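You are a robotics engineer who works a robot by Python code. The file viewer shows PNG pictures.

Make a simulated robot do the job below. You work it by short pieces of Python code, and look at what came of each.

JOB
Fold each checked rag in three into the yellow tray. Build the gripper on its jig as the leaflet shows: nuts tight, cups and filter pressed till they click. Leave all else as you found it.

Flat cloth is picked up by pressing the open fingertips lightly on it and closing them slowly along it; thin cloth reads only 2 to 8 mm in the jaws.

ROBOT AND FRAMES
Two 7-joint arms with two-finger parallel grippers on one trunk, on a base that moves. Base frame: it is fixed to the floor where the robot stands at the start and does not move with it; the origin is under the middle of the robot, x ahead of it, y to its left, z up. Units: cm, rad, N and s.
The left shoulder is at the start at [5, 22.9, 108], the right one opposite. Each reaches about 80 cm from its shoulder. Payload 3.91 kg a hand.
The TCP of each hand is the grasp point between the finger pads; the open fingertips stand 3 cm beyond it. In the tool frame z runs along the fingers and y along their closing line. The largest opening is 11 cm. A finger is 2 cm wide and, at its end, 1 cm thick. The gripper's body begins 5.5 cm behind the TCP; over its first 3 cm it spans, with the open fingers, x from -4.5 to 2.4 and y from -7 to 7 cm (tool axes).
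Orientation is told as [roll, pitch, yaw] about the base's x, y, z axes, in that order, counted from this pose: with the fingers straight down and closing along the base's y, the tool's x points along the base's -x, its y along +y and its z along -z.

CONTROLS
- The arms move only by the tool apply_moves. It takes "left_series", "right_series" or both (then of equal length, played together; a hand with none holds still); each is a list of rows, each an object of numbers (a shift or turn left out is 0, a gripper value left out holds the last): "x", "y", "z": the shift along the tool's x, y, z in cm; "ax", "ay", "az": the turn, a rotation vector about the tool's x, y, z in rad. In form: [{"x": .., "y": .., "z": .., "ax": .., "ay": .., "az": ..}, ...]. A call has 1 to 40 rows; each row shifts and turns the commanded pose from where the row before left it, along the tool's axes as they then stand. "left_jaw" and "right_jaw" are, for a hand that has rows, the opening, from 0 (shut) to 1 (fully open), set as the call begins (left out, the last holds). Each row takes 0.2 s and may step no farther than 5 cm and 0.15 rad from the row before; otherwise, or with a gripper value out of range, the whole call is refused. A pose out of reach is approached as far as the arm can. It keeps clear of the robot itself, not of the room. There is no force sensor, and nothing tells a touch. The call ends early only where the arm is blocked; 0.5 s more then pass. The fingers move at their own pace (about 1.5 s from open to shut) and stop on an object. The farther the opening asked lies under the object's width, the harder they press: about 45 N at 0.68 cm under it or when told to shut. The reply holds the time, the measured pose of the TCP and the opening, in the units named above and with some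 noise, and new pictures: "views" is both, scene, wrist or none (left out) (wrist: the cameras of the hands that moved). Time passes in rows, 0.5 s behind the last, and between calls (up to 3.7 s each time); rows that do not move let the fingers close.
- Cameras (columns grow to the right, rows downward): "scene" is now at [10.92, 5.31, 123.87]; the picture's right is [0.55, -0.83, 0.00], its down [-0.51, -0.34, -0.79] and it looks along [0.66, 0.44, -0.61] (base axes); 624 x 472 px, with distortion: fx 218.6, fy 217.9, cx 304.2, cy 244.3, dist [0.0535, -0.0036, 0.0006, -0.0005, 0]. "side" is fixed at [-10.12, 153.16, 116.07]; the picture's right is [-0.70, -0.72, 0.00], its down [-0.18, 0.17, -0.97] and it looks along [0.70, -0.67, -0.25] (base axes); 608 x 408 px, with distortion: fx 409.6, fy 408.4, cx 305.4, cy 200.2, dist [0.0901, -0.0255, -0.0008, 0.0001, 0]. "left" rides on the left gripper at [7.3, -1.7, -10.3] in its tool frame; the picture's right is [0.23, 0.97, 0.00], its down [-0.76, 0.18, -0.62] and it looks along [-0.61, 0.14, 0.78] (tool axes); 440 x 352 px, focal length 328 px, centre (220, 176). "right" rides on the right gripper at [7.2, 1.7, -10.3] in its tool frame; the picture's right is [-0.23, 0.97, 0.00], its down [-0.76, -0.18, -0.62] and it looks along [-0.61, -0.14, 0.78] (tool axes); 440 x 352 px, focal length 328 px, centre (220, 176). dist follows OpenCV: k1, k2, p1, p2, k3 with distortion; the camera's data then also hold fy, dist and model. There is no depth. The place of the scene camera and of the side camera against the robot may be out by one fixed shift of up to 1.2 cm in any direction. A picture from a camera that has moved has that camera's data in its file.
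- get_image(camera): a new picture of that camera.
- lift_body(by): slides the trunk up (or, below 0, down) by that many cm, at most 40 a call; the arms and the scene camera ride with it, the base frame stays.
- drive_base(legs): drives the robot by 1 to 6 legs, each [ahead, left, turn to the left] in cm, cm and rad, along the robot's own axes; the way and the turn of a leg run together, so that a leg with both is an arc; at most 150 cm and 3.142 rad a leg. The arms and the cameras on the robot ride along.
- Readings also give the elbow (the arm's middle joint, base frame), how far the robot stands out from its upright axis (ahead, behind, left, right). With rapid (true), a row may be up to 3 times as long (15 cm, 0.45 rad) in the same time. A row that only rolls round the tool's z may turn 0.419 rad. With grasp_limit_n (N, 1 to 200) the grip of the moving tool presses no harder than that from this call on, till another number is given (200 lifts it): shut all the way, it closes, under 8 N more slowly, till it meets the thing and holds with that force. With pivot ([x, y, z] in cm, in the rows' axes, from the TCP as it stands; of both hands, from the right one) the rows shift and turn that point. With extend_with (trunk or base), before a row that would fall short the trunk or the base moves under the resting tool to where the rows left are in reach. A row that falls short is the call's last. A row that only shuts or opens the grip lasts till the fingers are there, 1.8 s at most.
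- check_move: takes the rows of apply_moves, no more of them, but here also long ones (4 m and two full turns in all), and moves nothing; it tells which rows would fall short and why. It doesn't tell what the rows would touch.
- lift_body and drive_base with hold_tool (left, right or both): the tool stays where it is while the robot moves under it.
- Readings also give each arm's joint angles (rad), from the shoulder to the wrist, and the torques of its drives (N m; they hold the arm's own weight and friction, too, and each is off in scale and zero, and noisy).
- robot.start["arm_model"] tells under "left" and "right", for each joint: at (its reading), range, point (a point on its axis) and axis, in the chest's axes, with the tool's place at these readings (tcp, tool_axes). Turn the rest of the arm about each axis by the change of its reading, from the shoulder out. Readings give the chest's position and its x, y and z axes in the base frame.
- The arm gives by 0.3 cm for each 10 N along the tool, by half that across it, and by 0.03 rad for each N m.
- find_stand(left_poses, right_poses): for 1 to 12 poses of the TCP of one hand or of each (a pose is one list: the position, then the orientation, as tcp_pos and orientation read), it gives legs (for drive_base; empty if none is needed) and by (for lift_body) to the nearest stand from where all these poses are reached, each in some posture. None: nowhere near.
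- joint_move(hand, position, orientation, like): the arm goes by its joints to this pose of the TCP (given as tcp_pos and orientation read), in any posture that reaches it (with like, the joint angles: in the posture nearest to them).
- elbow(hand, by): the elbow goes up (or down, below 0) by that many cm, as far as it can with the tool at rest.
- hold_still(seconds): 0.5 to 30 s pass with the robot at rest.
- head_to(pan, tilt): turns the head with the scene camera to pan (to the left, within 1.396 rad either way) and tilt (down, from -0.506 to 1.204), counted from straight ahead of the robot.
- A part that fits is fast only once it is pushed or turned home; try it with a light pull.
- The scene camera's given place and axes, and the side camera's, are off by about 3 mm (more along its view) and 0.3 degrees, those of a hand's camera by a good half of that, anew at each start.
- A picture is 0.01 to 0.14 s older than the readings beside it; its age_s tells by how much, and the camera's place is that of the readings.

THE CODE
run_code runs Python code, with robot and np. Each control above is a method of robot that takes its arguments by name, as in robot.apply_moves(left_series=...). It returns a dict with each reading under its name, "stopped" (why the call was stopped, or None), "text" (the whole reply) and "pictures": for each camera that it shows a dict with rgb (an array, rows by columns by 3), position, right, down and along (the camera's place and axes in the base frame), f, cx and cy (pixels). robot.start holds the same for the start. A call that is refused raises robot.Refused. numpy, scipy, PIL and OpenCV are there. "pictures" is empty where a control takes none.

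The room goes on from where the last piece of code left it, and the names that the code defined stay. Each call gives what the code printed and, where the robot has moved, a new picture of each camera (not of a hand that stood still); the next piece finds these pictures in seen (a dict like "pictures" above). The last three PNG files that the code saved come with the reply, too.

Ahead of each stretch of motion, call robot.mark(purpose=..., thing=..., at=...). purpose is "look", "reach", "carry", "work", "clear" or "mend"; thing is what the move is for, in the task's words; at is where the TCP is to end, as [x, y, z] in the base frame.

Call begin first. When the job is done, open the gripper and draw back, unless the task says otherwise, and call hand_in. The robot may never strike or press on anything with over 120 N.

Request:
begin()

```text
The code runs in /workdir/runs/start0.
t: 0.0
left_tcp_pos: [16.15, 57.22, 99.74]
left_orientation: [-0.002, 0.0, 0.005]
left_grip_width: 10.99
left_joint angles: [1.114, 2.309, -1.077, 1.946, 1.906, -1.59, -0.279]
left_joint torques: [-0.83, 5.8, 5.63, -1.98, 0.07, -0.07, 0.0]
left_elbow: [-12.1, 46.99, 117.48]
right_tcp_pos: [41.38, 5.04, 103.59]
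right_orientation: [-0.003, 0.005, -0.002]
right_grip_width: 10.99
right_joint angles: [1.749, 0.068, -1.318, 1.454, -1.414, 1.855, -1.709]
right_joint torques: [11.27, 1.29, 4.03, -0.15, 0.02, 0.02, 0.0]
right_elbow: [35.5, -23.11, 113.99]
trunk travel left (down, up): [-30.0, 20.3]
robot x, y, heading: [0.01, 0.1, 0.003]
stands out: [46.0, 30.0, 64.0, 30.0]
chest position: [-0.0, -0.0, 108.0]
chest axes: [[1.0, 0.0, 0.0], [0.0, 1.0, 0.0], [0.0, 0.0, 1.0]]
head pan, tilt: [0.586, 0.658]
at 0 s; pictures: scene, right, left, side
```

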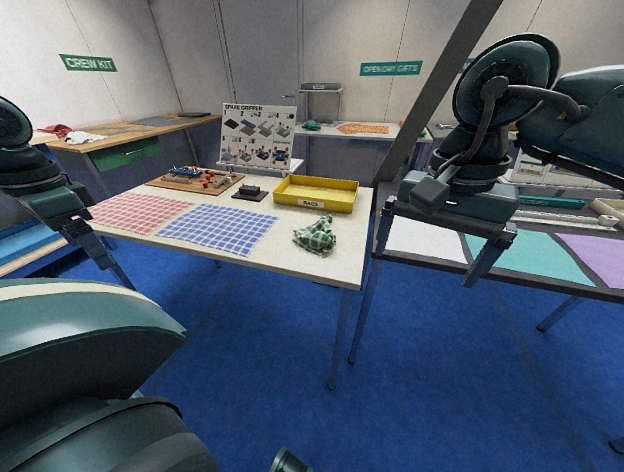

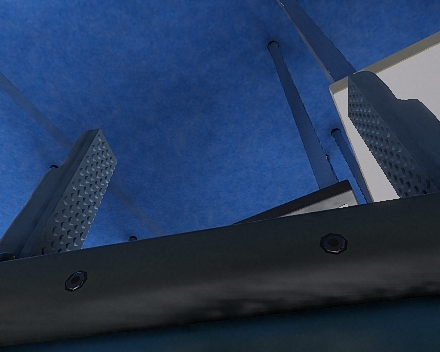

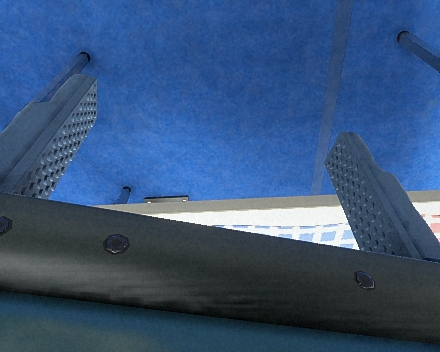

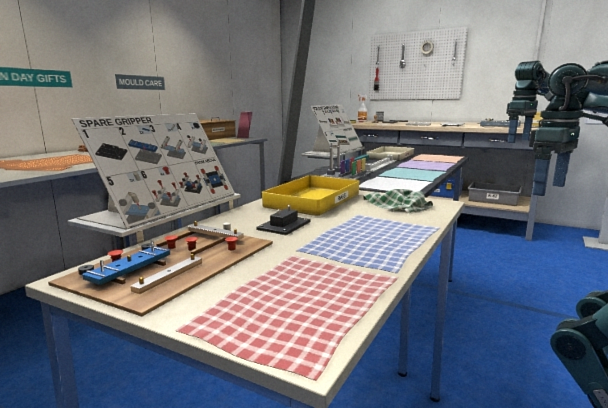

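```python
from PIL import Image
import cv2, json
print(robot.start.keys())
for k,v in robot.start.items():
    if k not in ('pictures','text'): print(k, v)
P=robot.start['pictures']
for k,p in P.items(): print(k,{a:(b if a!='rgb' else b.shape) for a,b in p.items()})
def save(p,name,box=None,s=3):
    im=Image.fromarray(np.asarray(p['rgb'] if isinstance(p,dict) else p).astype(np.uint8))
    if box: im=im.crop(box)
    im=im.resize((int(im.width*s),int(im.height*s)),Image.BICUBIC); im.save(name)
save(P['side'],'a.png',(50,100,260,250),6)
save(P['side'],'b.png',(20,170,380,340),4)
save(P['scene'],'c.png',(70,80,390,300),4)
```

```text
dict_keys(['stopped', 'text', 't', 'left_tcp_pos', 'left_orientation', 'left_grip_width', 'left_joint angles', 'left_joint torques', 'left_elbow', 'right_tcp_pos', 'right_orientation', 'right_grip_width', 'right_joint angles', 'right_joint torques', 'right_elbow', 'trunk travel left (down, up)', 'robot x, y, heading', 'stands out', 'chest position', 'chest axes', 'head pan, tilt', 'pictures', 'arm_model'])
stopped None
t 0.0
left_tcp_pos [16.15, 57.22, 99.74]
left_orientation [-0.002, 0.0, 0.005]
left_grip_width 10.99
left_joint angles [1.114, 2.309, -1.077, 1.946, 1.906, -1.59, -0.279]
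left_joint torques [-0.83, 5.8, 5.63, -1.98, 0.07, -0.07, 0.0]
left_elbow [-12.1, 46.99, 117.48]
right_tcp_pos [41.38, 5.04, 103.59]
right_orientation [-0.003, 0.005, -0.002]
right_grip_width 10.99
right_joint angles [1.749, 0.068, -1.318, 1.454, -1.414, 1.855, -1.709]
right_joint torques [11.27, 1.29, 4.03, -0.15, 0.02, 0.02, 0.0]
right_elbow [35.5, -23.11, 113.99]
trunk travel left (down, up) [-30.0, 20.3]
robot x, y, heading [0.01, 0.1, 0.003]
stands out [46.0, 30.0, 64.0, 30.0]
chest position [-0.0, -0.0, 108.0]
chest axes [[1.0, 0.0, 0.0], [0.0, 1.0, 0.0], [0.0, 0.0, 1.0]]
head pan, tilt [0.586, 0.658]
arm_model {'left': {'at': [1.113, 2.3089, -1.07652, 1.94534, 1.90573, -1.58982, -0.27925], 'range': [[-1.15192, 2.96706], [-0.40143, 2.56563], [-2.56563, 2.56563], [0.03491, 2.51327], [-2.86234, 2.86234], [-2.00713, 2.00713], [-3.00197, 3.00197]], 'point': [[5.0, 16.46, 0.0], [5.0, 22.9, 0.0], [-0.61, 29.78, 2.77], [-12.12, 47.02, 9.49], [-3.45, 51.52, 10.33], [16.12, 57.24, 10.73], [16.13, 57.24, 5.23]], 'axis': [[0.0, -1.0, 0.0], [0.442, 0.0, 0.897], [0.6036, -0.7398, -0.2974], [-0.0743, 0.3192, -0.9448], [-0.9596, -0.2806, -0.0193], [0.2806, -0.9598, 0.0016], [-0.0007, 0.0014, 1.0]], 'slides': [False, False, False, False, False, False, False], 'tcp': [16.14, 57.22, -8.27], 'tool_axes': [[-1.0, -0.0051, -0.0007], [-0.0051, 1.0, -0.0014], [0.0007, -0.0014, -1.0]]}, 'right': {'at': [1.74917, 0.06824, -1.3186, 1.45334, -1.41302, 1.85528, -1.7092], 'range': [[-1.15192, 2.96706], [-0.40143, 2.56563], [-2.56563, 2.56563], [0.03491, 2.51327], [-2.86234, 2.86234], [-2.00713, 2.00713], [-3.00197, 3.00197]], 'point': [[5.0, -16.46, 0.0], [5.0, -22.9, 0.0], [14.13, -23.53, 1.65], [35.48, -23.08, 6.0], [38.73, -14.31, 8.95], [41.5, 5.1, 14.58], [41.46, 5.08, 9.08]], 'axis': [[0.0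, -1.0, 0.0], [0.1774, 0.0, -0.9841], [0.9818, -0.0683, 0.177], [-0.1886, -0.249, 0.95], [0.1357, 0.9514, 0.2764], [-0.9902, 0.1397, 0.0054], [-0.006, -0.0037, -1.0]], 'slides': [False, False, False, False, False, False, False], 'tcp': [41.38, 5.03, -4.41], 'tool_axes': [[-1.0, 0.0018, 0.006], [0.0018, 1.0, -0.0037], [-0.006, -0.0037, -1.0]]}}
scene {'position': array([ 10.92,   5.31, 123.87]), 'right': array([ 0.5534, -0.8329,  0.    ]), 'down': array([-0.5094, -0.3385, -0.7912]), 'along': array([ 0.659 ,  0.4378, -0.6116]), 'f': 218.6, 'cx': 304.2, 'cy': 244.3, 'fy': 217.9, 'dist': array([ 0.0535, -0.0036,  0.0006, -0.0005,  0.    ]), 'model': 'radial', 'age_s': 0.04, 'rgb': (472, 624, 3)}
right {'position': array([ 34.11,   6.73, 113.96]), 'right': array([ 0.2289,  0.9734, -0.0056]), 'down': array([ 0.7646, -0.1762,  0.6199]), 'along': array([ 0.6025, -0.1462, -0.7846]), 'f': 327.8, 'cx': 220.0, 'cy': 176.0, 'age_s': 0.015, 'rgb': (352, 440, 3)}
left {'position': array([  8.84,  55.4 , 110.03]), 'right': array([-0.2321,  0.9727, -0.0022]), 'down': array([0.7598, 0.1828, 0.624 ]), 'along': array([ 0.6073,  0.1431, -0.7814]), 'f': 327.8, 'cx': 220.0, 'cy': 176.0, 'age_s': 0.032, 'rgb': (352, 440, 3)}
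side {'position': array([-10.12, 153.16, 116.07]), 'right': array([-0.6957, -0.7183,  0.    ]), 'down': array([-0.1805,  0.1748, -0.9679]), 'along': array([ 0.6953, -0.6734, -0.2513]), 'f': 409.6, 'cx': 305.4, 'cy': 200.2, 'fy': 408.4, 'dist': array([ 0.0901, -0.0255, -0.0008,  0.0001,  0.    ]), 'model': 'radial', 'age_s': 0.044, 'rgb': (408, 608, 3)}
at 0 s; pictures: a.png, b.png, c.png
```

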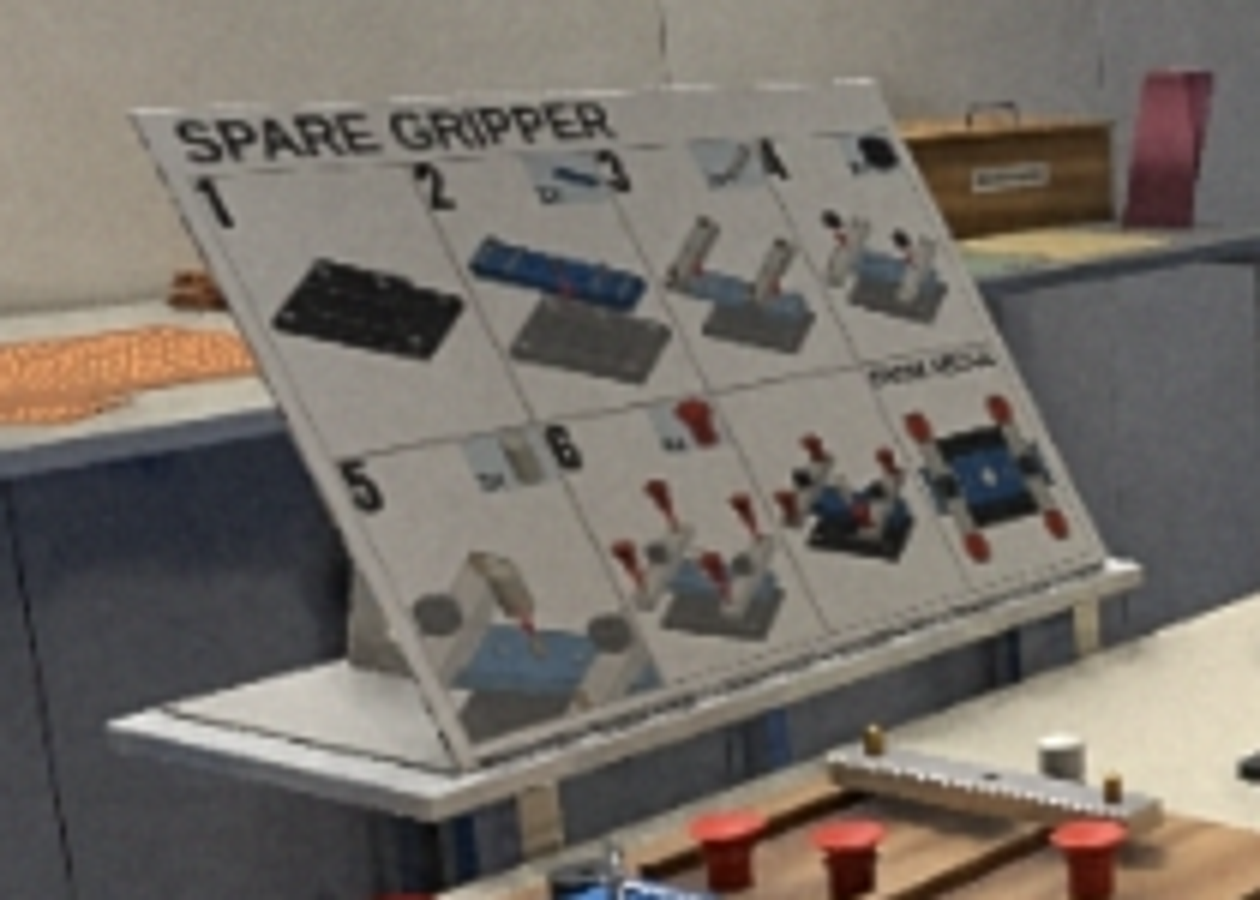

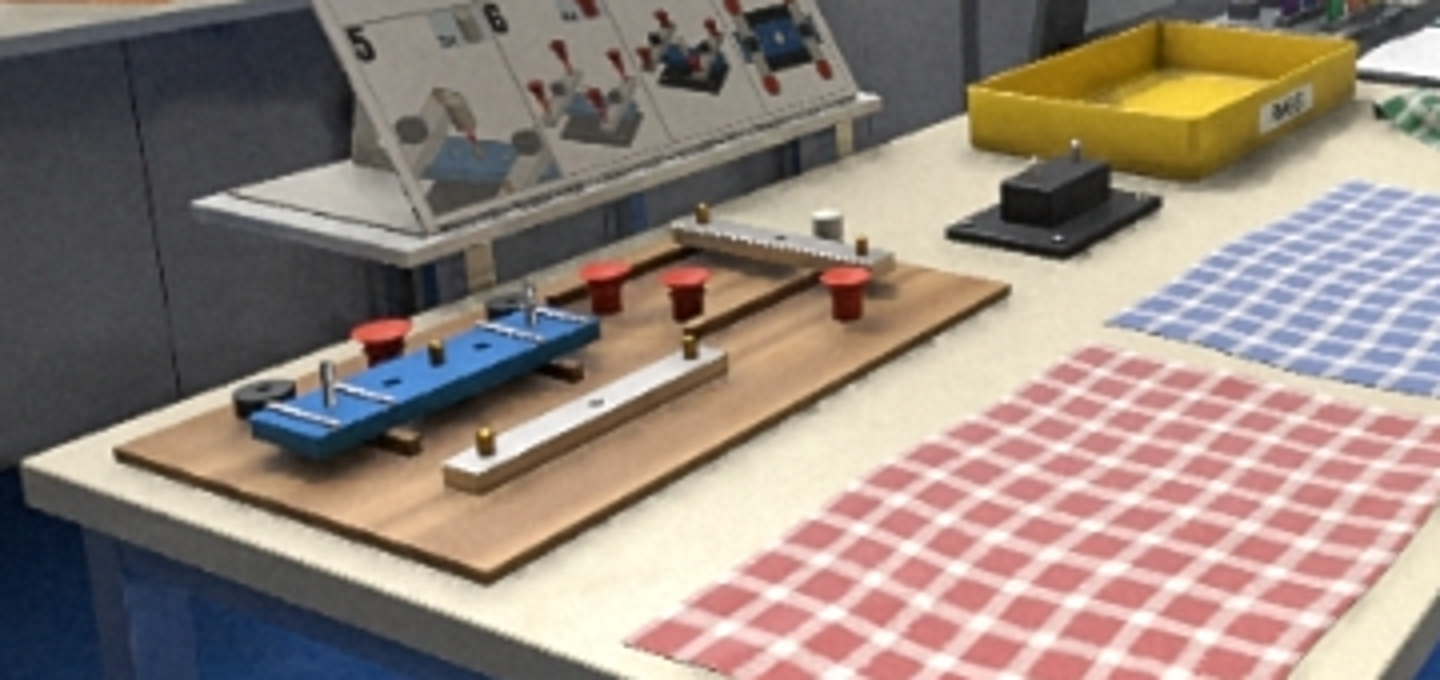

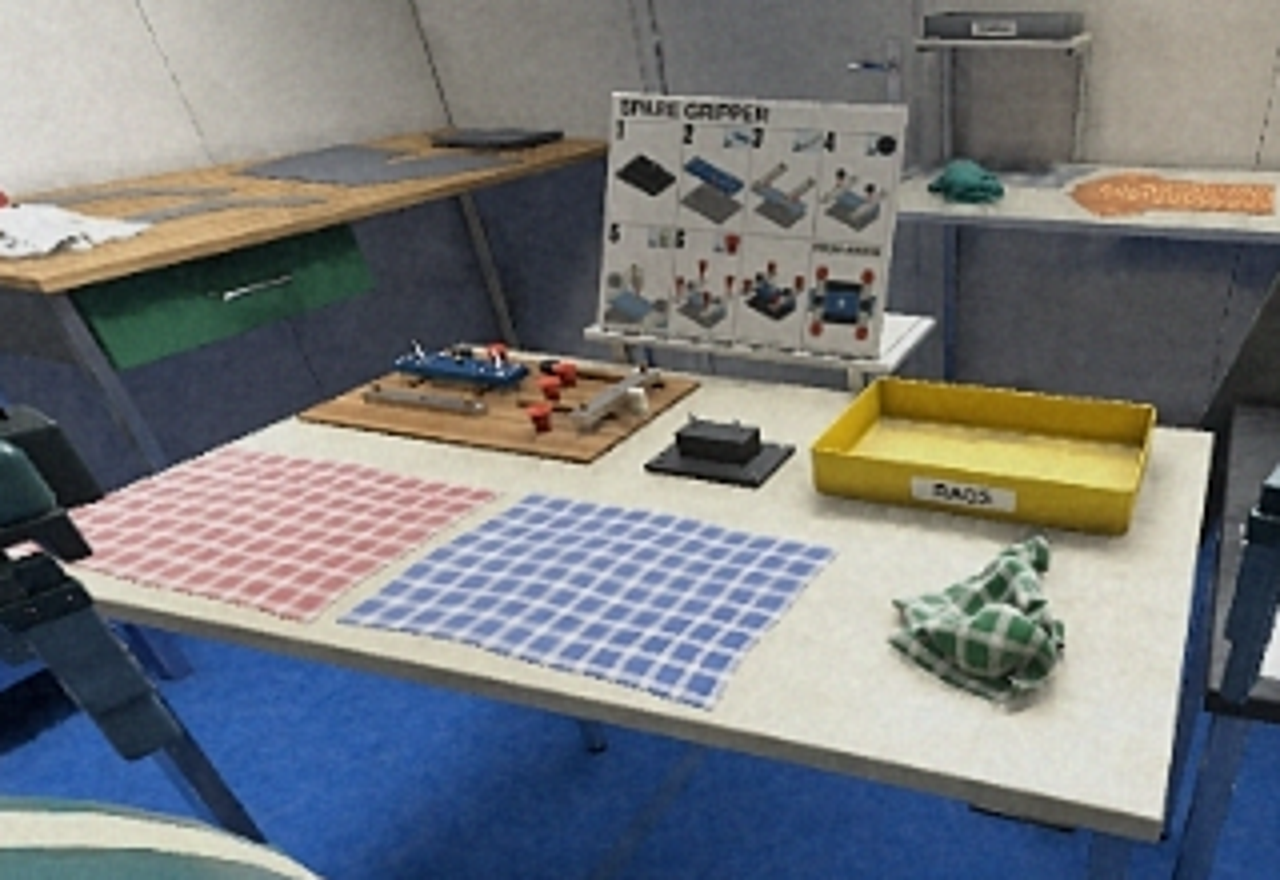

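```python
from scipy.spatial.transform import Rotation as Rot
def grab(cam,n=8):
    ps=[]
    for i in range(n):
        r=robot.get_image(camera=cam); ps.append(r['pictures'][cam])
    p=dict(ps[-1]); p['rgb']=np.mean([q['rgb'].astype(np.float32) for q in ps],0)
    for k in ('position','right','down','along'): p[k]=np.mean([q[k] for q in ps],0)
    return p
def Kd(p):
    K=np.array([[p['f'],0,p['cx']],[0,p.get('fy',p['f']),p['cy']],[0,0,1.]])
    d=np.array(p.get('dist',np.zeros(5)),float)
    return K,d
def Rc(p):
    R=np.array([p['right'],p['down'],p['along']],float).T
    u,s,vt=np.linalg.svd(R); return u@vt
def ray(p,uv):
    K,d=Kd(p)
    x=cv2.undistortPointsIter(np.array(uv,float).reshape(-1,1,2),K,d,None,None,(3,100,1e-9)).reshape(-1,2)
    v=np.c_[x,np.ones(len(x))]@Rc(p).T
    v/=np.linalg.norm(v,axis=1,keepdims=True)
    return v[0] if np.ndim(uv)==1 else v
def onz(p,uv,z):
    v=ray(p,uv); o=np.array(p['position'])
    t=(z-o[2])/v[...,2]
    return o+v*np.asarray(t)[...,None]
def proj(p,X):
    K,d=Kd(p); X=np.array(X,float); c=(X.reshape(-1,3)-p['position'])@Rc(p)
    x=c[:,0]/c[:,2]; y=c[:,1]/c[:,2]; r2=x*x+y*y
    k=1+d[0]*r2+d[1]*r2**2+d[4]*r2**3
    u=x*k+2*d[2]*x*y+d[3]*(r2+2*x*x); v=y*k+d[2]*(r2+2*y*y)+2*d[3]*x*y
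    o=np.c_[K[0,0]*u+K[0,2],K[1,1]*v+K[1,2]]
    return o[0] if X.ndim==1 else o
def tri(*obs):
    A=np.zeros((3,3));b=np.zeros(3)
    for p,uv in obs:
        v=ray(p,uv); M=np.eye(3)-np.outer(v,v); A+=M; b+=M@p['position']
    X=np.linalg.solve(A,b)
    return X,[np.round(proj(p,X)-uv,1) for p,uv in obs]
np.set_printoptions(precision=2,suppress=True,linewidth=150)
r=robot.get_image(camera='scene'); print(r['text'])
S0=grab('scene',12); D0=grab('side',12)
def sharp(rgb,a=0.6):
    rgb=np.asarray(rgb,np.float32)
    return np.clip(rgb+a*(rgb-cv2.GaussianBlur(rgb,(0,0),1.0)),0,255)
save(sharp(D0['rgb']),'a.png',(60,105,250,245),7)
save(D0,'b.png',None,2.5)
save(S0,'c.png',None,2.4)
print(robot.get_image(camera='scene')['text'])
```

```text
taken
taken
at 0 s; pictures: a.png, b.png, c.png
```

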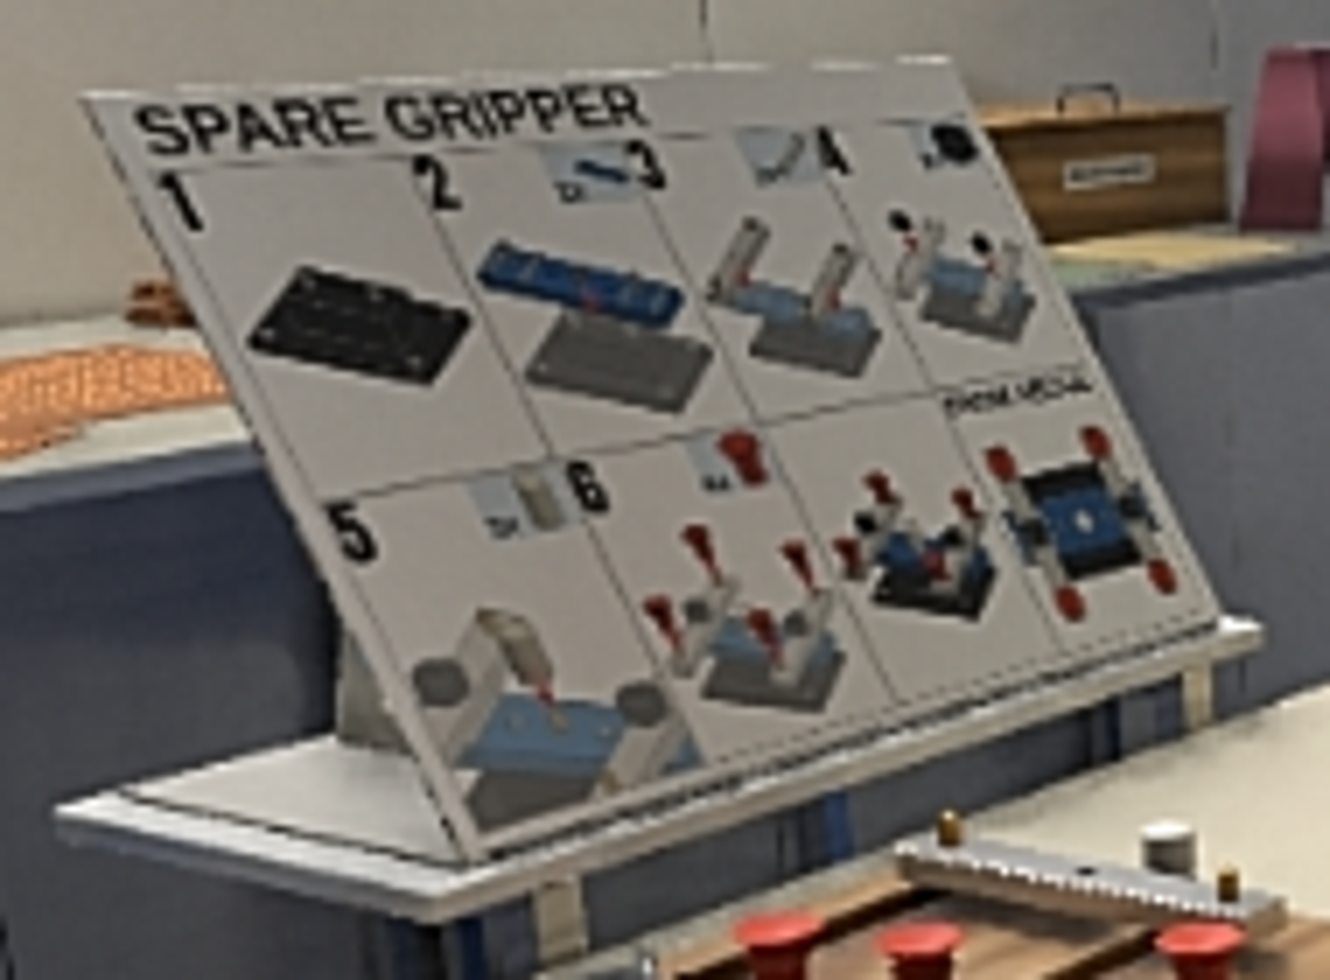

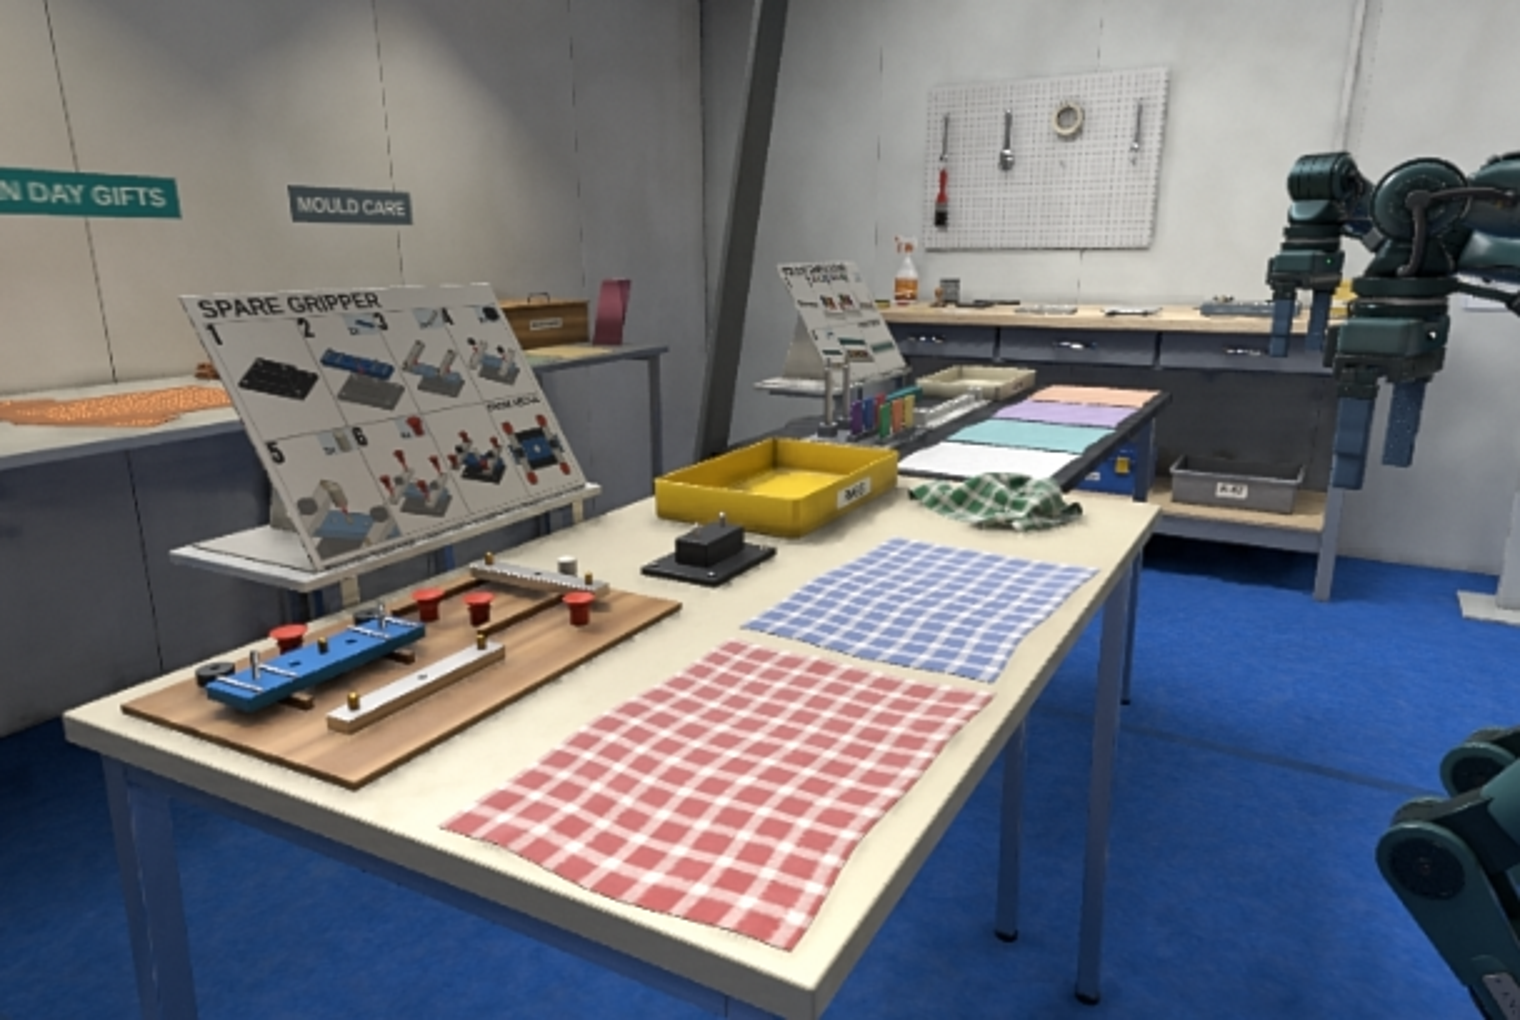

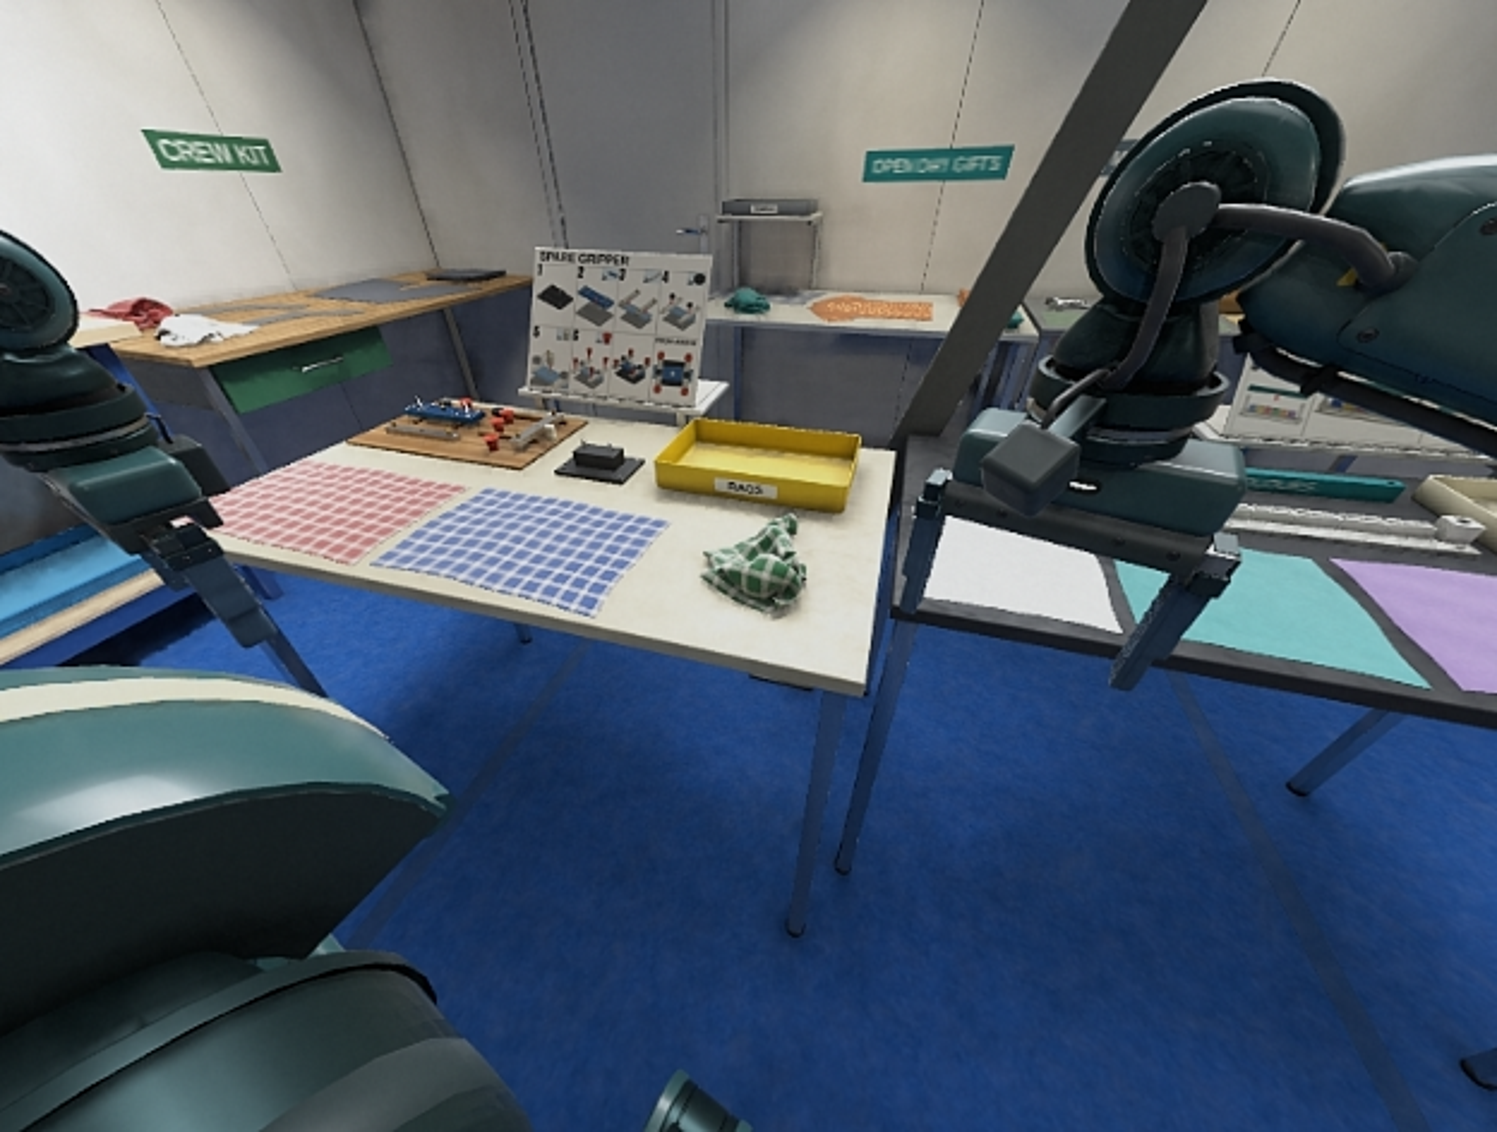

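```python
pairs={'tableFR':((866,686),(1160,506)),'bFR':((597,617),(1098,570)),'bBR':((668,522),(893,538)),'bBL':((481,488),(741,627)),'bFL':((371,564),(990,682)),
'rFR':((350,565),(995,692)),'rBR':((466,487),(728,641)),'rBL':((307,459),(441,827)),'boardFR':((520,467),(682,603)),'boardFL':((345,440),(355,781)),
'trFL':((654,462),(797,501)),'trFR':((848,483),(897,447)),'trBR':((861,434),(778,437)),'trBL':((696,419),(655,478)),'leafTL':((535,247),(178,296)),'leafTR':((713,256),(490,283)),'leafBL':((527,393),(315,571)),'leafBR':((695,407),(587,487))}
PT={}
for k,(a,b) in pairs.items():
    X,e=tri((S0,np.array(a)/2.4),(D0,np.array(b)/2.5)); PT[k]=X; print(k,X,e)
```

```text
tableFR [52.6  14.71 78.66] [array([-0.1,  0.5]), array([-0.3, -0.3])]
bFR [43.98 47.98 78.99] [array([-0.3,  0.8]), array([-0.7, -0.7])]
bBR [67.61 55.3  79.18] [array([-0.1,  0.5]), array([-0.3, -0.6])]
bBL [58.02 90.26 79.45] [array([-0. ,  0.2]), array([-0.2, -0.4])]
bFL [34.74 83.05 79.17] [array([-0.2,  0.4]), array([-0.5, -0.6])]
rFR [32.98 84.89 79.38] [array([-0.1,  0.2]), array([-0.3, -0.3])]
rBR [56.89 93.04 79.22] [array([-0.1,  0.5]), array([-0.4, -0.8])]
rBL [ 46.97 126.84  79.3 ] [array([-0.1,  0.7]), array([-0.9, -1.9])]
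boardFR [66.77 90.48 79.87] [array([-0.1,  0.7]), array([-0.6, -1.2])]
boardFL [ 55.13 128.77  80.02] [array([-0.1,  0.6]), array([-0.7, -1.6])]
trFL [75.65 64.45 84.27] [array([-0.1,  0.7]), array([-0.4, -0.9])]
trFR [85.7  32.25 85.01] [array([-0.1,  0.6]), array([-0.2, -0.6])]
trBR [105.36  38.29  84.96] [array([-0.2,  1.3]), array([-0.4, -1.3])]
trBL [96.27 70.47 84.59] [array([-0. ,  0.4]), array([-0.2, -0.5])]
leafTL [105.86 121.22 109.92] [array([0.2, 0.9]), array([-0.4, -1.6])]
leafTR [117.85  80.61 109.9 ] [array([0., 1.]), array([-0.2, -1.3])]
leafBL [ 91.35 116.79  83.09] [array([-0. , -0.4]), array([0.3, 0.8])]
leafBR [103.76  76.38  83.4 ] [array([-0.1,  1.1]), array([-0.5, -1.5])]
at 0 s; pictures: none, as the robot has not moved
```

```python
TH=0.29
def frame(th,o):
    return np.array([np.cos(th),np.sin(th),0]),np.array([-np.sin(th),np.cos(th),0]),np.array(o,float)
U,V,O=frame(TH,[52.6,14.7,0])
def T2B(u,v,z): return O+U*u+V*v+np.array([0,0,z])
def B2T(X):
    X=np.array(X,float)-O; return np.stack([X@U,X@V,X[...,2]],-1)
def topview(p,z,u0,u1,v0,v1,s=10,grid=5,name=None,pts=None):
    us=u1-(np.arange(int((u1-u0)*s))+.5)/s; vs=v1-(np.arange(int((v1-v0)*s))+.5)/s
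    vv,uu=np.meshgrid(vs,us)
    X=O+uu[...,None]*U+vv[...,None]*V+np.array([0,0,z])
    uv=proj(p,X.reshape(-1,3)).reshape(uu.shape+(2,)).astype(np.float32)-0.5
    im=cv2.remap(np.asarray(p['rgb'],np.float32),uv[...,0],uv[...,1],cv2.INTER_CUBIC)
    im=np.clip(im,0,255).astype(np.uint8).copy()
    if grid:
        ov=im.copy()
        for u in np.arange(np.ceil(u0/grid)*grid,u1,grid):
            y=int(round((u1-u)*s-.5)); cv2.line(ov,(0,y),(im.shape[1],y),(0,255,255),1)
        for v in np.arange(np.ceil(v0/grid)*grid,v1,grid):
            x=int(round((v1-v)*s-.5)); cv2.line(ov,(x,0),(x,im.shape[0]),(0,255,255),1)
        im=cv2.addWeighted(im,.7,ov,.3,0)
        for u in np.arange(np.ceil(u0/grid)*grid,u1,grid):
            cv2.putText(im,'%g'%u,(2,int((u1-u)*s)-2),0,.45,(255,0,255),1)
        for v in np.arange(np.ceil(v0/grid)*grid,v1,grid):
            cv2.putText(im,'%g'%v,(int((v1-v)*s)+2,14),0,.45,(255,0,255),1)
    if pts is not None:
        for q in pts: cv2.circle(im,(int((v1-q[1])*s),int((u1-q[0])*s)),4,(255,0,0),1)
    if name: Image.fromarray(im).save(name)
    return im
for k in PT: print(k,B2T(PT[k]))
topview(S0,79,-10,70,-10,130,10,name='a.png');topview(D0,79,-10,70,-10,130,10,name='b.png')
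def rectq(p,quad,w,h):
    H=cv2.getPerspectiveTransform(np.float32(quad)-0.5,np.float32([[20,20],[w-20,20],[w-20,h-20],[20,h-20]]))
    return cv2.warpPerspective(np.asarray(p['rgb'],np.float32),H,(w,h),flags=cv2.INTER_CUBIC).clip(0,255)
save(rectq(D0,np.array([(178,296),(490,283),(587,487),(315,571)])/2.5,1300,950),'c.png',None,1)
```

```text
tableFR [-0.    0.01 78.66]
bFR [ 1.25 34.35 78.99]
bBR [25.99 34.61 79.18]
bBL [26.8  70.85 79.45]
bFL [ 2.43 70.6  79.17]
rFR [ 1.27 72.87 79.38]
rBR [26.51 73.84 79.22]
rBL [ 26.67 109.07  79.3 ]
boardFR [35.25 68.56 79.87]
boardFL [ 35.04 108.58  80.02]
trFL [36.32 41.08 84.27]
trFR [36.73  7.35 85.01]
trBR [57.31  7.52 84.96]
trBL [57.79 40.95 84.59]
leafTL [ 81.49  86.84 109.92]
leafTR [ 81.37  44.5  109.9 ]
leafBL [66.32 86.75 83.09]
leafBR [66.66 44.48 83.4 ]
at 0 s; pictures: a.png, b.png, c.png
```

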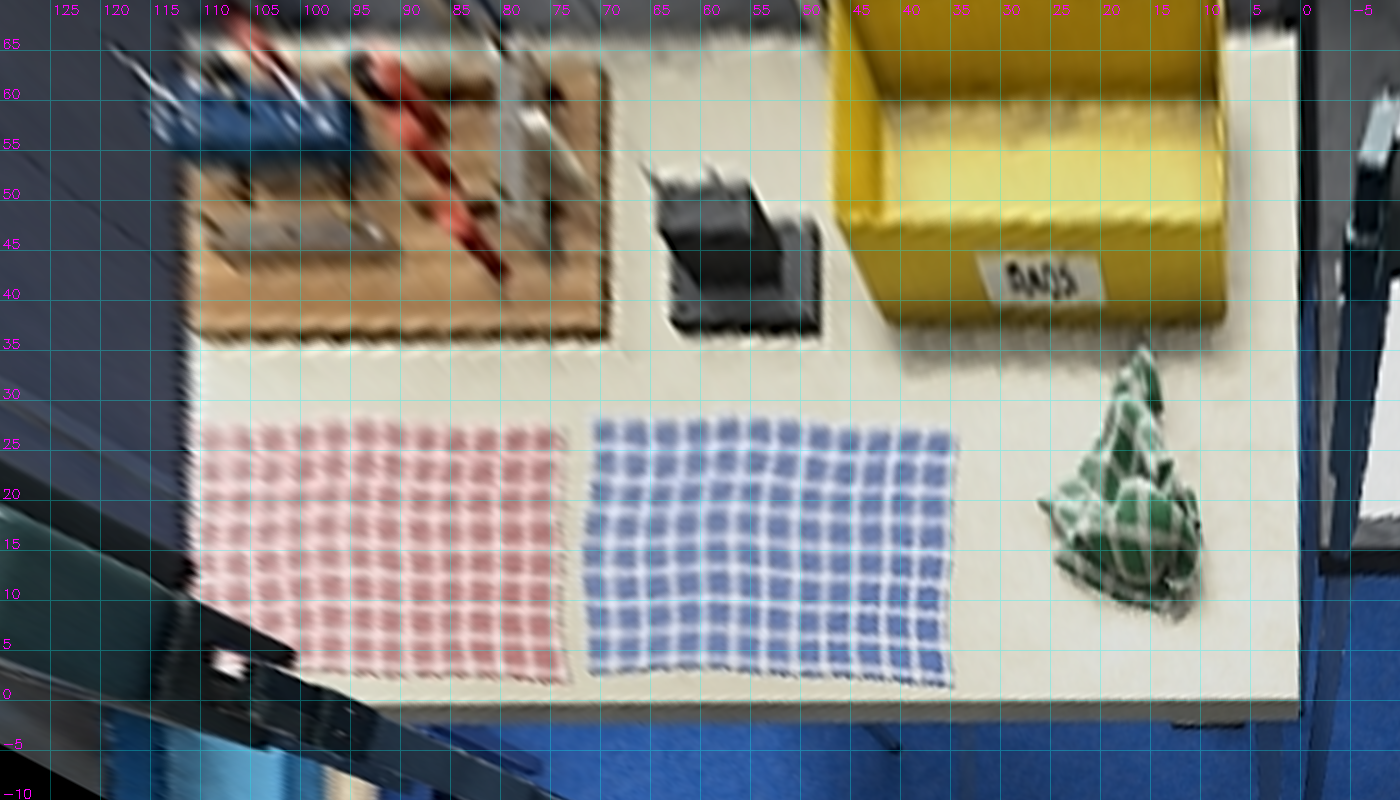

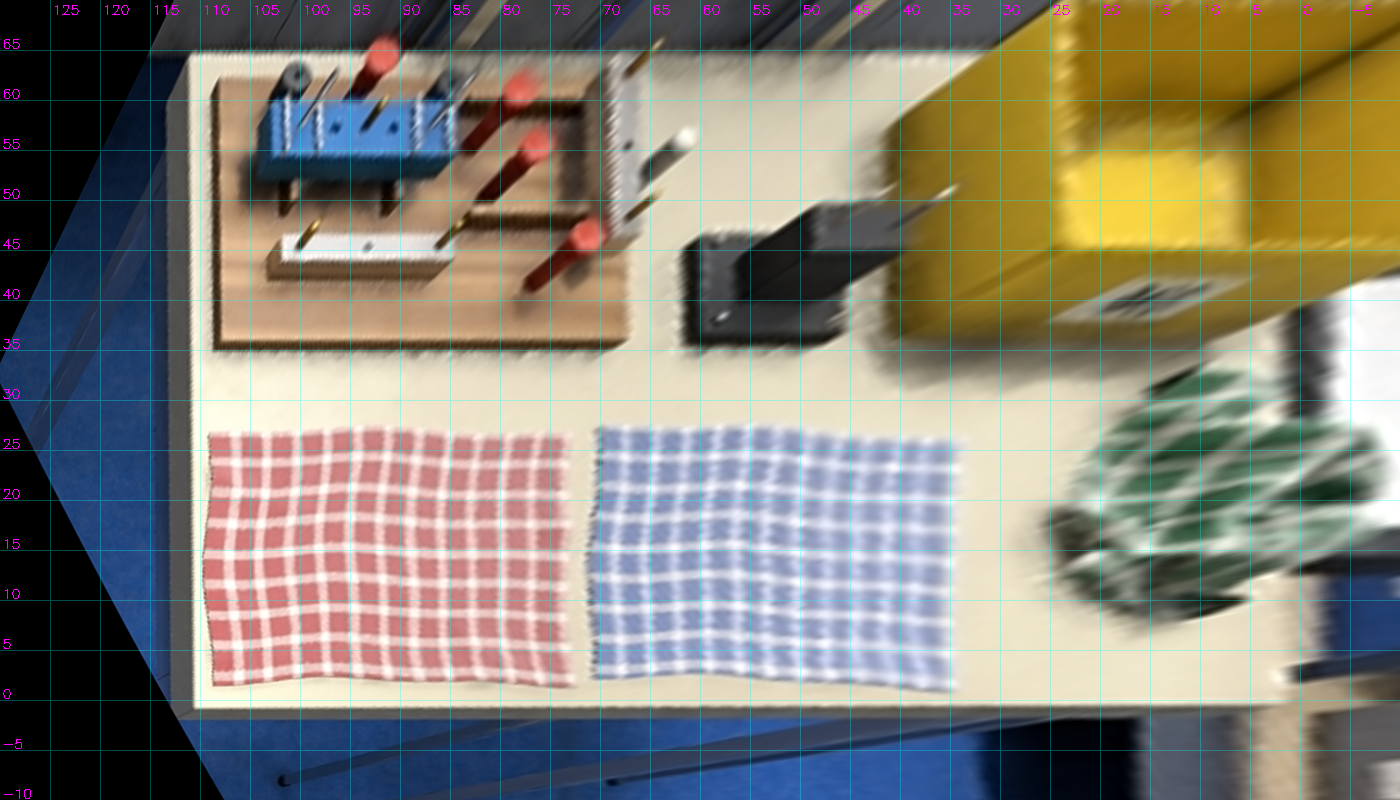

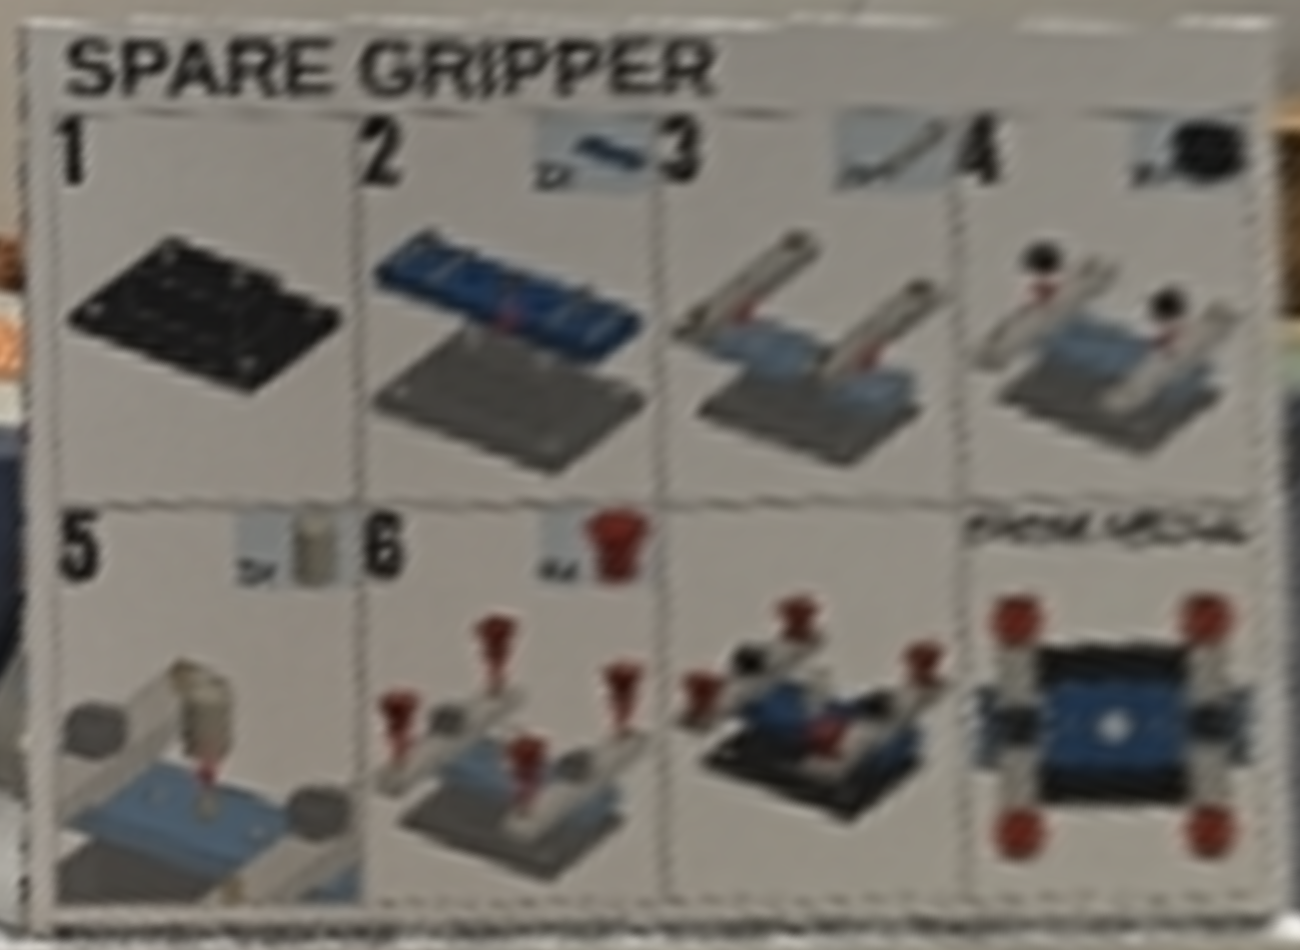

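```python
import time
AM=robot.start['arm_model']
R0=np.diag([-1.,1,-1])
def rpy2R(o): return Rot.from_euler('xyz',o).as_matrix()@R0
def R2rpy(R): return Rot.from_matrix(R@R0.T).as_euler('xyz')
def rod(a,t):
    K=np.array([[0,-a[2],a[1]],[a[2],0,-a[0]],[-a[1],a[0],0]]); return np.eye(3)+np.sin(t)*K+(1-np.cos(t))*K@K
ARM={}
for h in AM:
    m=AM[h]; ax=np.array(m['axis']); ax/=np.linalg.norm(ax,axis=1,keepdims=True)
    Rt=np.array(m['tool_axes']).T; u,s,vt=np.linalg.svd(Rt)
    ARM[h]=dict(q0=np.array(m['at']),pt=np.array(m['point']),ax=ax,tcp=np.array(m['tcp']),R=u@vt,rng=np.array(m['range']))
def fk(h,q):
    m=ARM[h]; R=np.eye(3); t=np.zeros(3); pts=[]; axs=[]
    for i in range(7):
        p=R@m['pt'][i]+t; a=R@m['ax'][i]; pts.append(p); axs.append(a)
        Ri=rod(a,q[i]-m['q0'][i]); R=Ri@R; t=Ri@(t-p)+p
    return R@m['tcp']+t,R@m['R'],np.array(pts),np.array(axs)
for h in ARM:
    print(h,fk(h,np.zeros(7)))
def pose6(u,v,z,yaw=0,pitch=0,roll=0):
    R=Rot.from_euler('z',TH).as_matrix()@rpy2R([roll,pitch,yaw])
    return list(map(float,T2B(u,v,z)))+list(map(float,R2rpy(R)))
def stand(**k):
    r=robot.find_stand(**k); 
    print(r['text'] if r else None)
    if r and r.get('legs') is not None:
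        x,y,a=0.01,0.1,0.003
        for l in r['legs']:
            print(l)
    return r
r=stand(left_poses=[pose6(41,55,86)])
print(r)
r=stand(left_poses=[pose6(54,99,84)])
r=stand(left_poses=[pose6(54,99,84),pose6(41,55,86)])
r=stand(right_poses=[pose6(54,99,84),pose6(41,55,86)])
r=stand(left_poses=[pose6(47,35,84)],right_poses=[pose6(47,13,84)])
for uv in [(1420,865),(1378,860),(1490,765),(1442,765)]:
    v=ray(D0,np.array(uv)/2.5); print([D0['position']+v*(y-D0['position'][1])/v[1] for y in (-12,0,12)])
```

```text
left (array([  5.02,  22.89, -79.99]), array([[-1.,  0., -0.],
       [ 0.,  1., -0.],
       [ 0., -0., -1.]]), array([[  5.  ,  16.46,   0.  ],
       [  5.  ,  22.9 ,   0.  ],
       [  5.  ,  22.9 ,  -9.3 ],
       [  7.  ,  22.89, -31.  ],
       [  5.01,  22.89, -40.6 ],
       [  5.01,  22.89, -60.99],
       [  5.02,  22.89, -66.49]]), array([[ 0., -1.,  0.],
       [ 1.,  0., -0.],
       [ 0.,  0.,  1.],
       [-0., -1.,  0.],
       [ 0.,  0.,  1.],
       [ 0., -1.,  0.],
       [ 0.,  0.,  1.]]))
right (array([  5.01, -22.91, -79.99]), array([[-1.,  0.,  0.],
       [ 0.,  1., -0.],
       [-0., -0., -1.]]), array([[  5.  , -16.46,   0.  ],
       [  5.  , -22.9 ,   0.  ],
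       [  5.  , -22.9 ,  -9.3 ],
       [  7.  , -22.89, -31.  ],
       [  5.  , -22.9 , -40.6 ],
       [  5.01, -22.9 , -61.  ],
       [  5.01, -22.91, -66.5 ]]), array([[ 0., -1.,  0.],
       [-1.,  0.,  0.],
       [-0., -0., -1.],
       [-0., -1.,  0.],
       [-0., -0., -1.],
       [-0., -1.,  0.],
       [ 0., -0., -1.]]))
legs: [[22.5, 37.5, 0.0], [0.0, 0.0, -0.262]]
by: 0.0
[22.5, 37.5, 0.0]
[0.0, 0.0, -0.262]
{'stopped': None, 'text': 'legs: [[22.5, 37.5, 0.0], [0.0, 0.0, -0.262]]\nby: 0.0', 'legs': [[22.5, 37.5, 0.0], [0.0, 0.0, -0.262]], 'by': 0.0, 'pictures': {}}
legs: [[7.5, 90.0, 0.0], [0.0, 0.0, -0.524]]
by: 0.0
[7.5, 90.0, 0.0]
[0.0, 0.0, -0.524]
legs: [[7.5, 90.0, 0.0], [0.0, 0.0, -1.047]]
by: 0.0
[7.5, 90.0, 0.0]
[0.0, 0.0, -1.047]
legs: [[7.5, 90.0, 0.0], [0.0, 0.0, 1.571]]
by: 0.0
[7.5, 90.0, 0.0]
[0.0, 0.0, 1.571]
legs: None
by: None
[array([ 21.7 , -12.  ,  24.72]), array([19.38,  0.  , 31.36]), array([17.07, 12.  , 38.  ])]
[array([ 26.83, -12.  ,  22.95]), array([24.15,  0.  , 29.72]), array([21.46, 12.  , 36.48])]
[array([ 15.8 , -12.  ,  43.39]), array([13.92,  0.  , 48.67]), array([12.04, 12.  , 53.95])]
[array([ 21.04, -12.  ,  41.2 ]), array([18.77,  0.  , 46.64]), array([16.51, 12.  , 52.08])]
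at 0 s; pictures: scene, side
```

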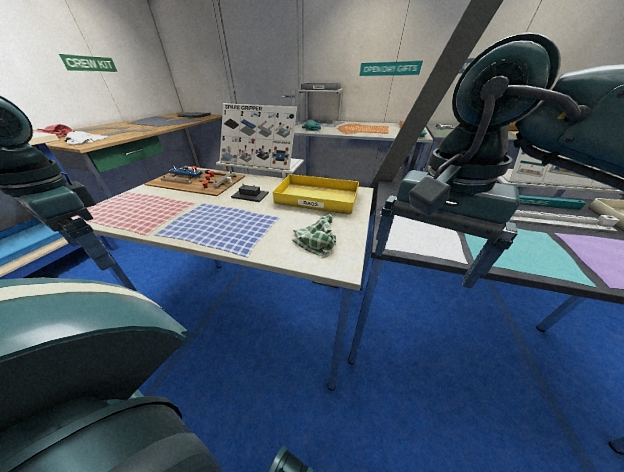

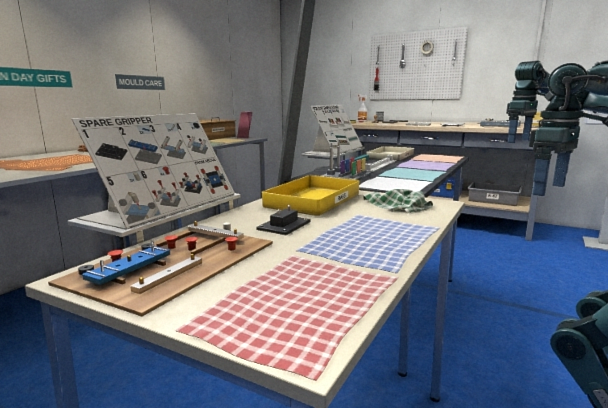

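```python
BASE=[0.01,0.1,0.003]
def stand(**k):
    r=robot.find_stand(**k)
    if r.get('legs') is None: return None
    x,y,a=BASE
    for l in r['legs']:
        x+=l[0]*np.cos(a)-l[1]*np.sin(a); y+=l[0]*np.sin(a)+l[1]*np.cos(a); a+=l[2]
    t=B2T([x,y,0]); return (round(t[0],1),round(t[1],1),round(a-TH,2),r['by'])
t0=time.time()
for u in (36,39,42,45):
    print(u,stand(left_poses=[pose6(u,70,84)],right_poses=[pose6(u,30,84)]))
for u in (50,55,60,63):
    print(u,stand(left_poses=[pose6(u,60,84)]))
print(time.time()-t0)
```

```text
36 (np.float64(-13.1), np.float64(35.7), -0.02, 0.0)
39 (np.float64(-13.9), np.float64(59.4), -0.02, 0.0)
42 (np.float64(-13.1), np.float64(35.7), -0.02, 0.0)
45 (np.float64(-13.1), np.float64(35.7), -0.02, 0.0)
50 (np.float64(-21.1), np.float64(61.5), -1.33, 0.0)
55 (np.float64(-21.1), np.float64(61.5), -1.33, 0.0)
60 (np.float64(-21.1), np.float64(61.5), -1.33, 0.0)
63 None
5.959171533584595
at 0 s; pictures: scene, side
```

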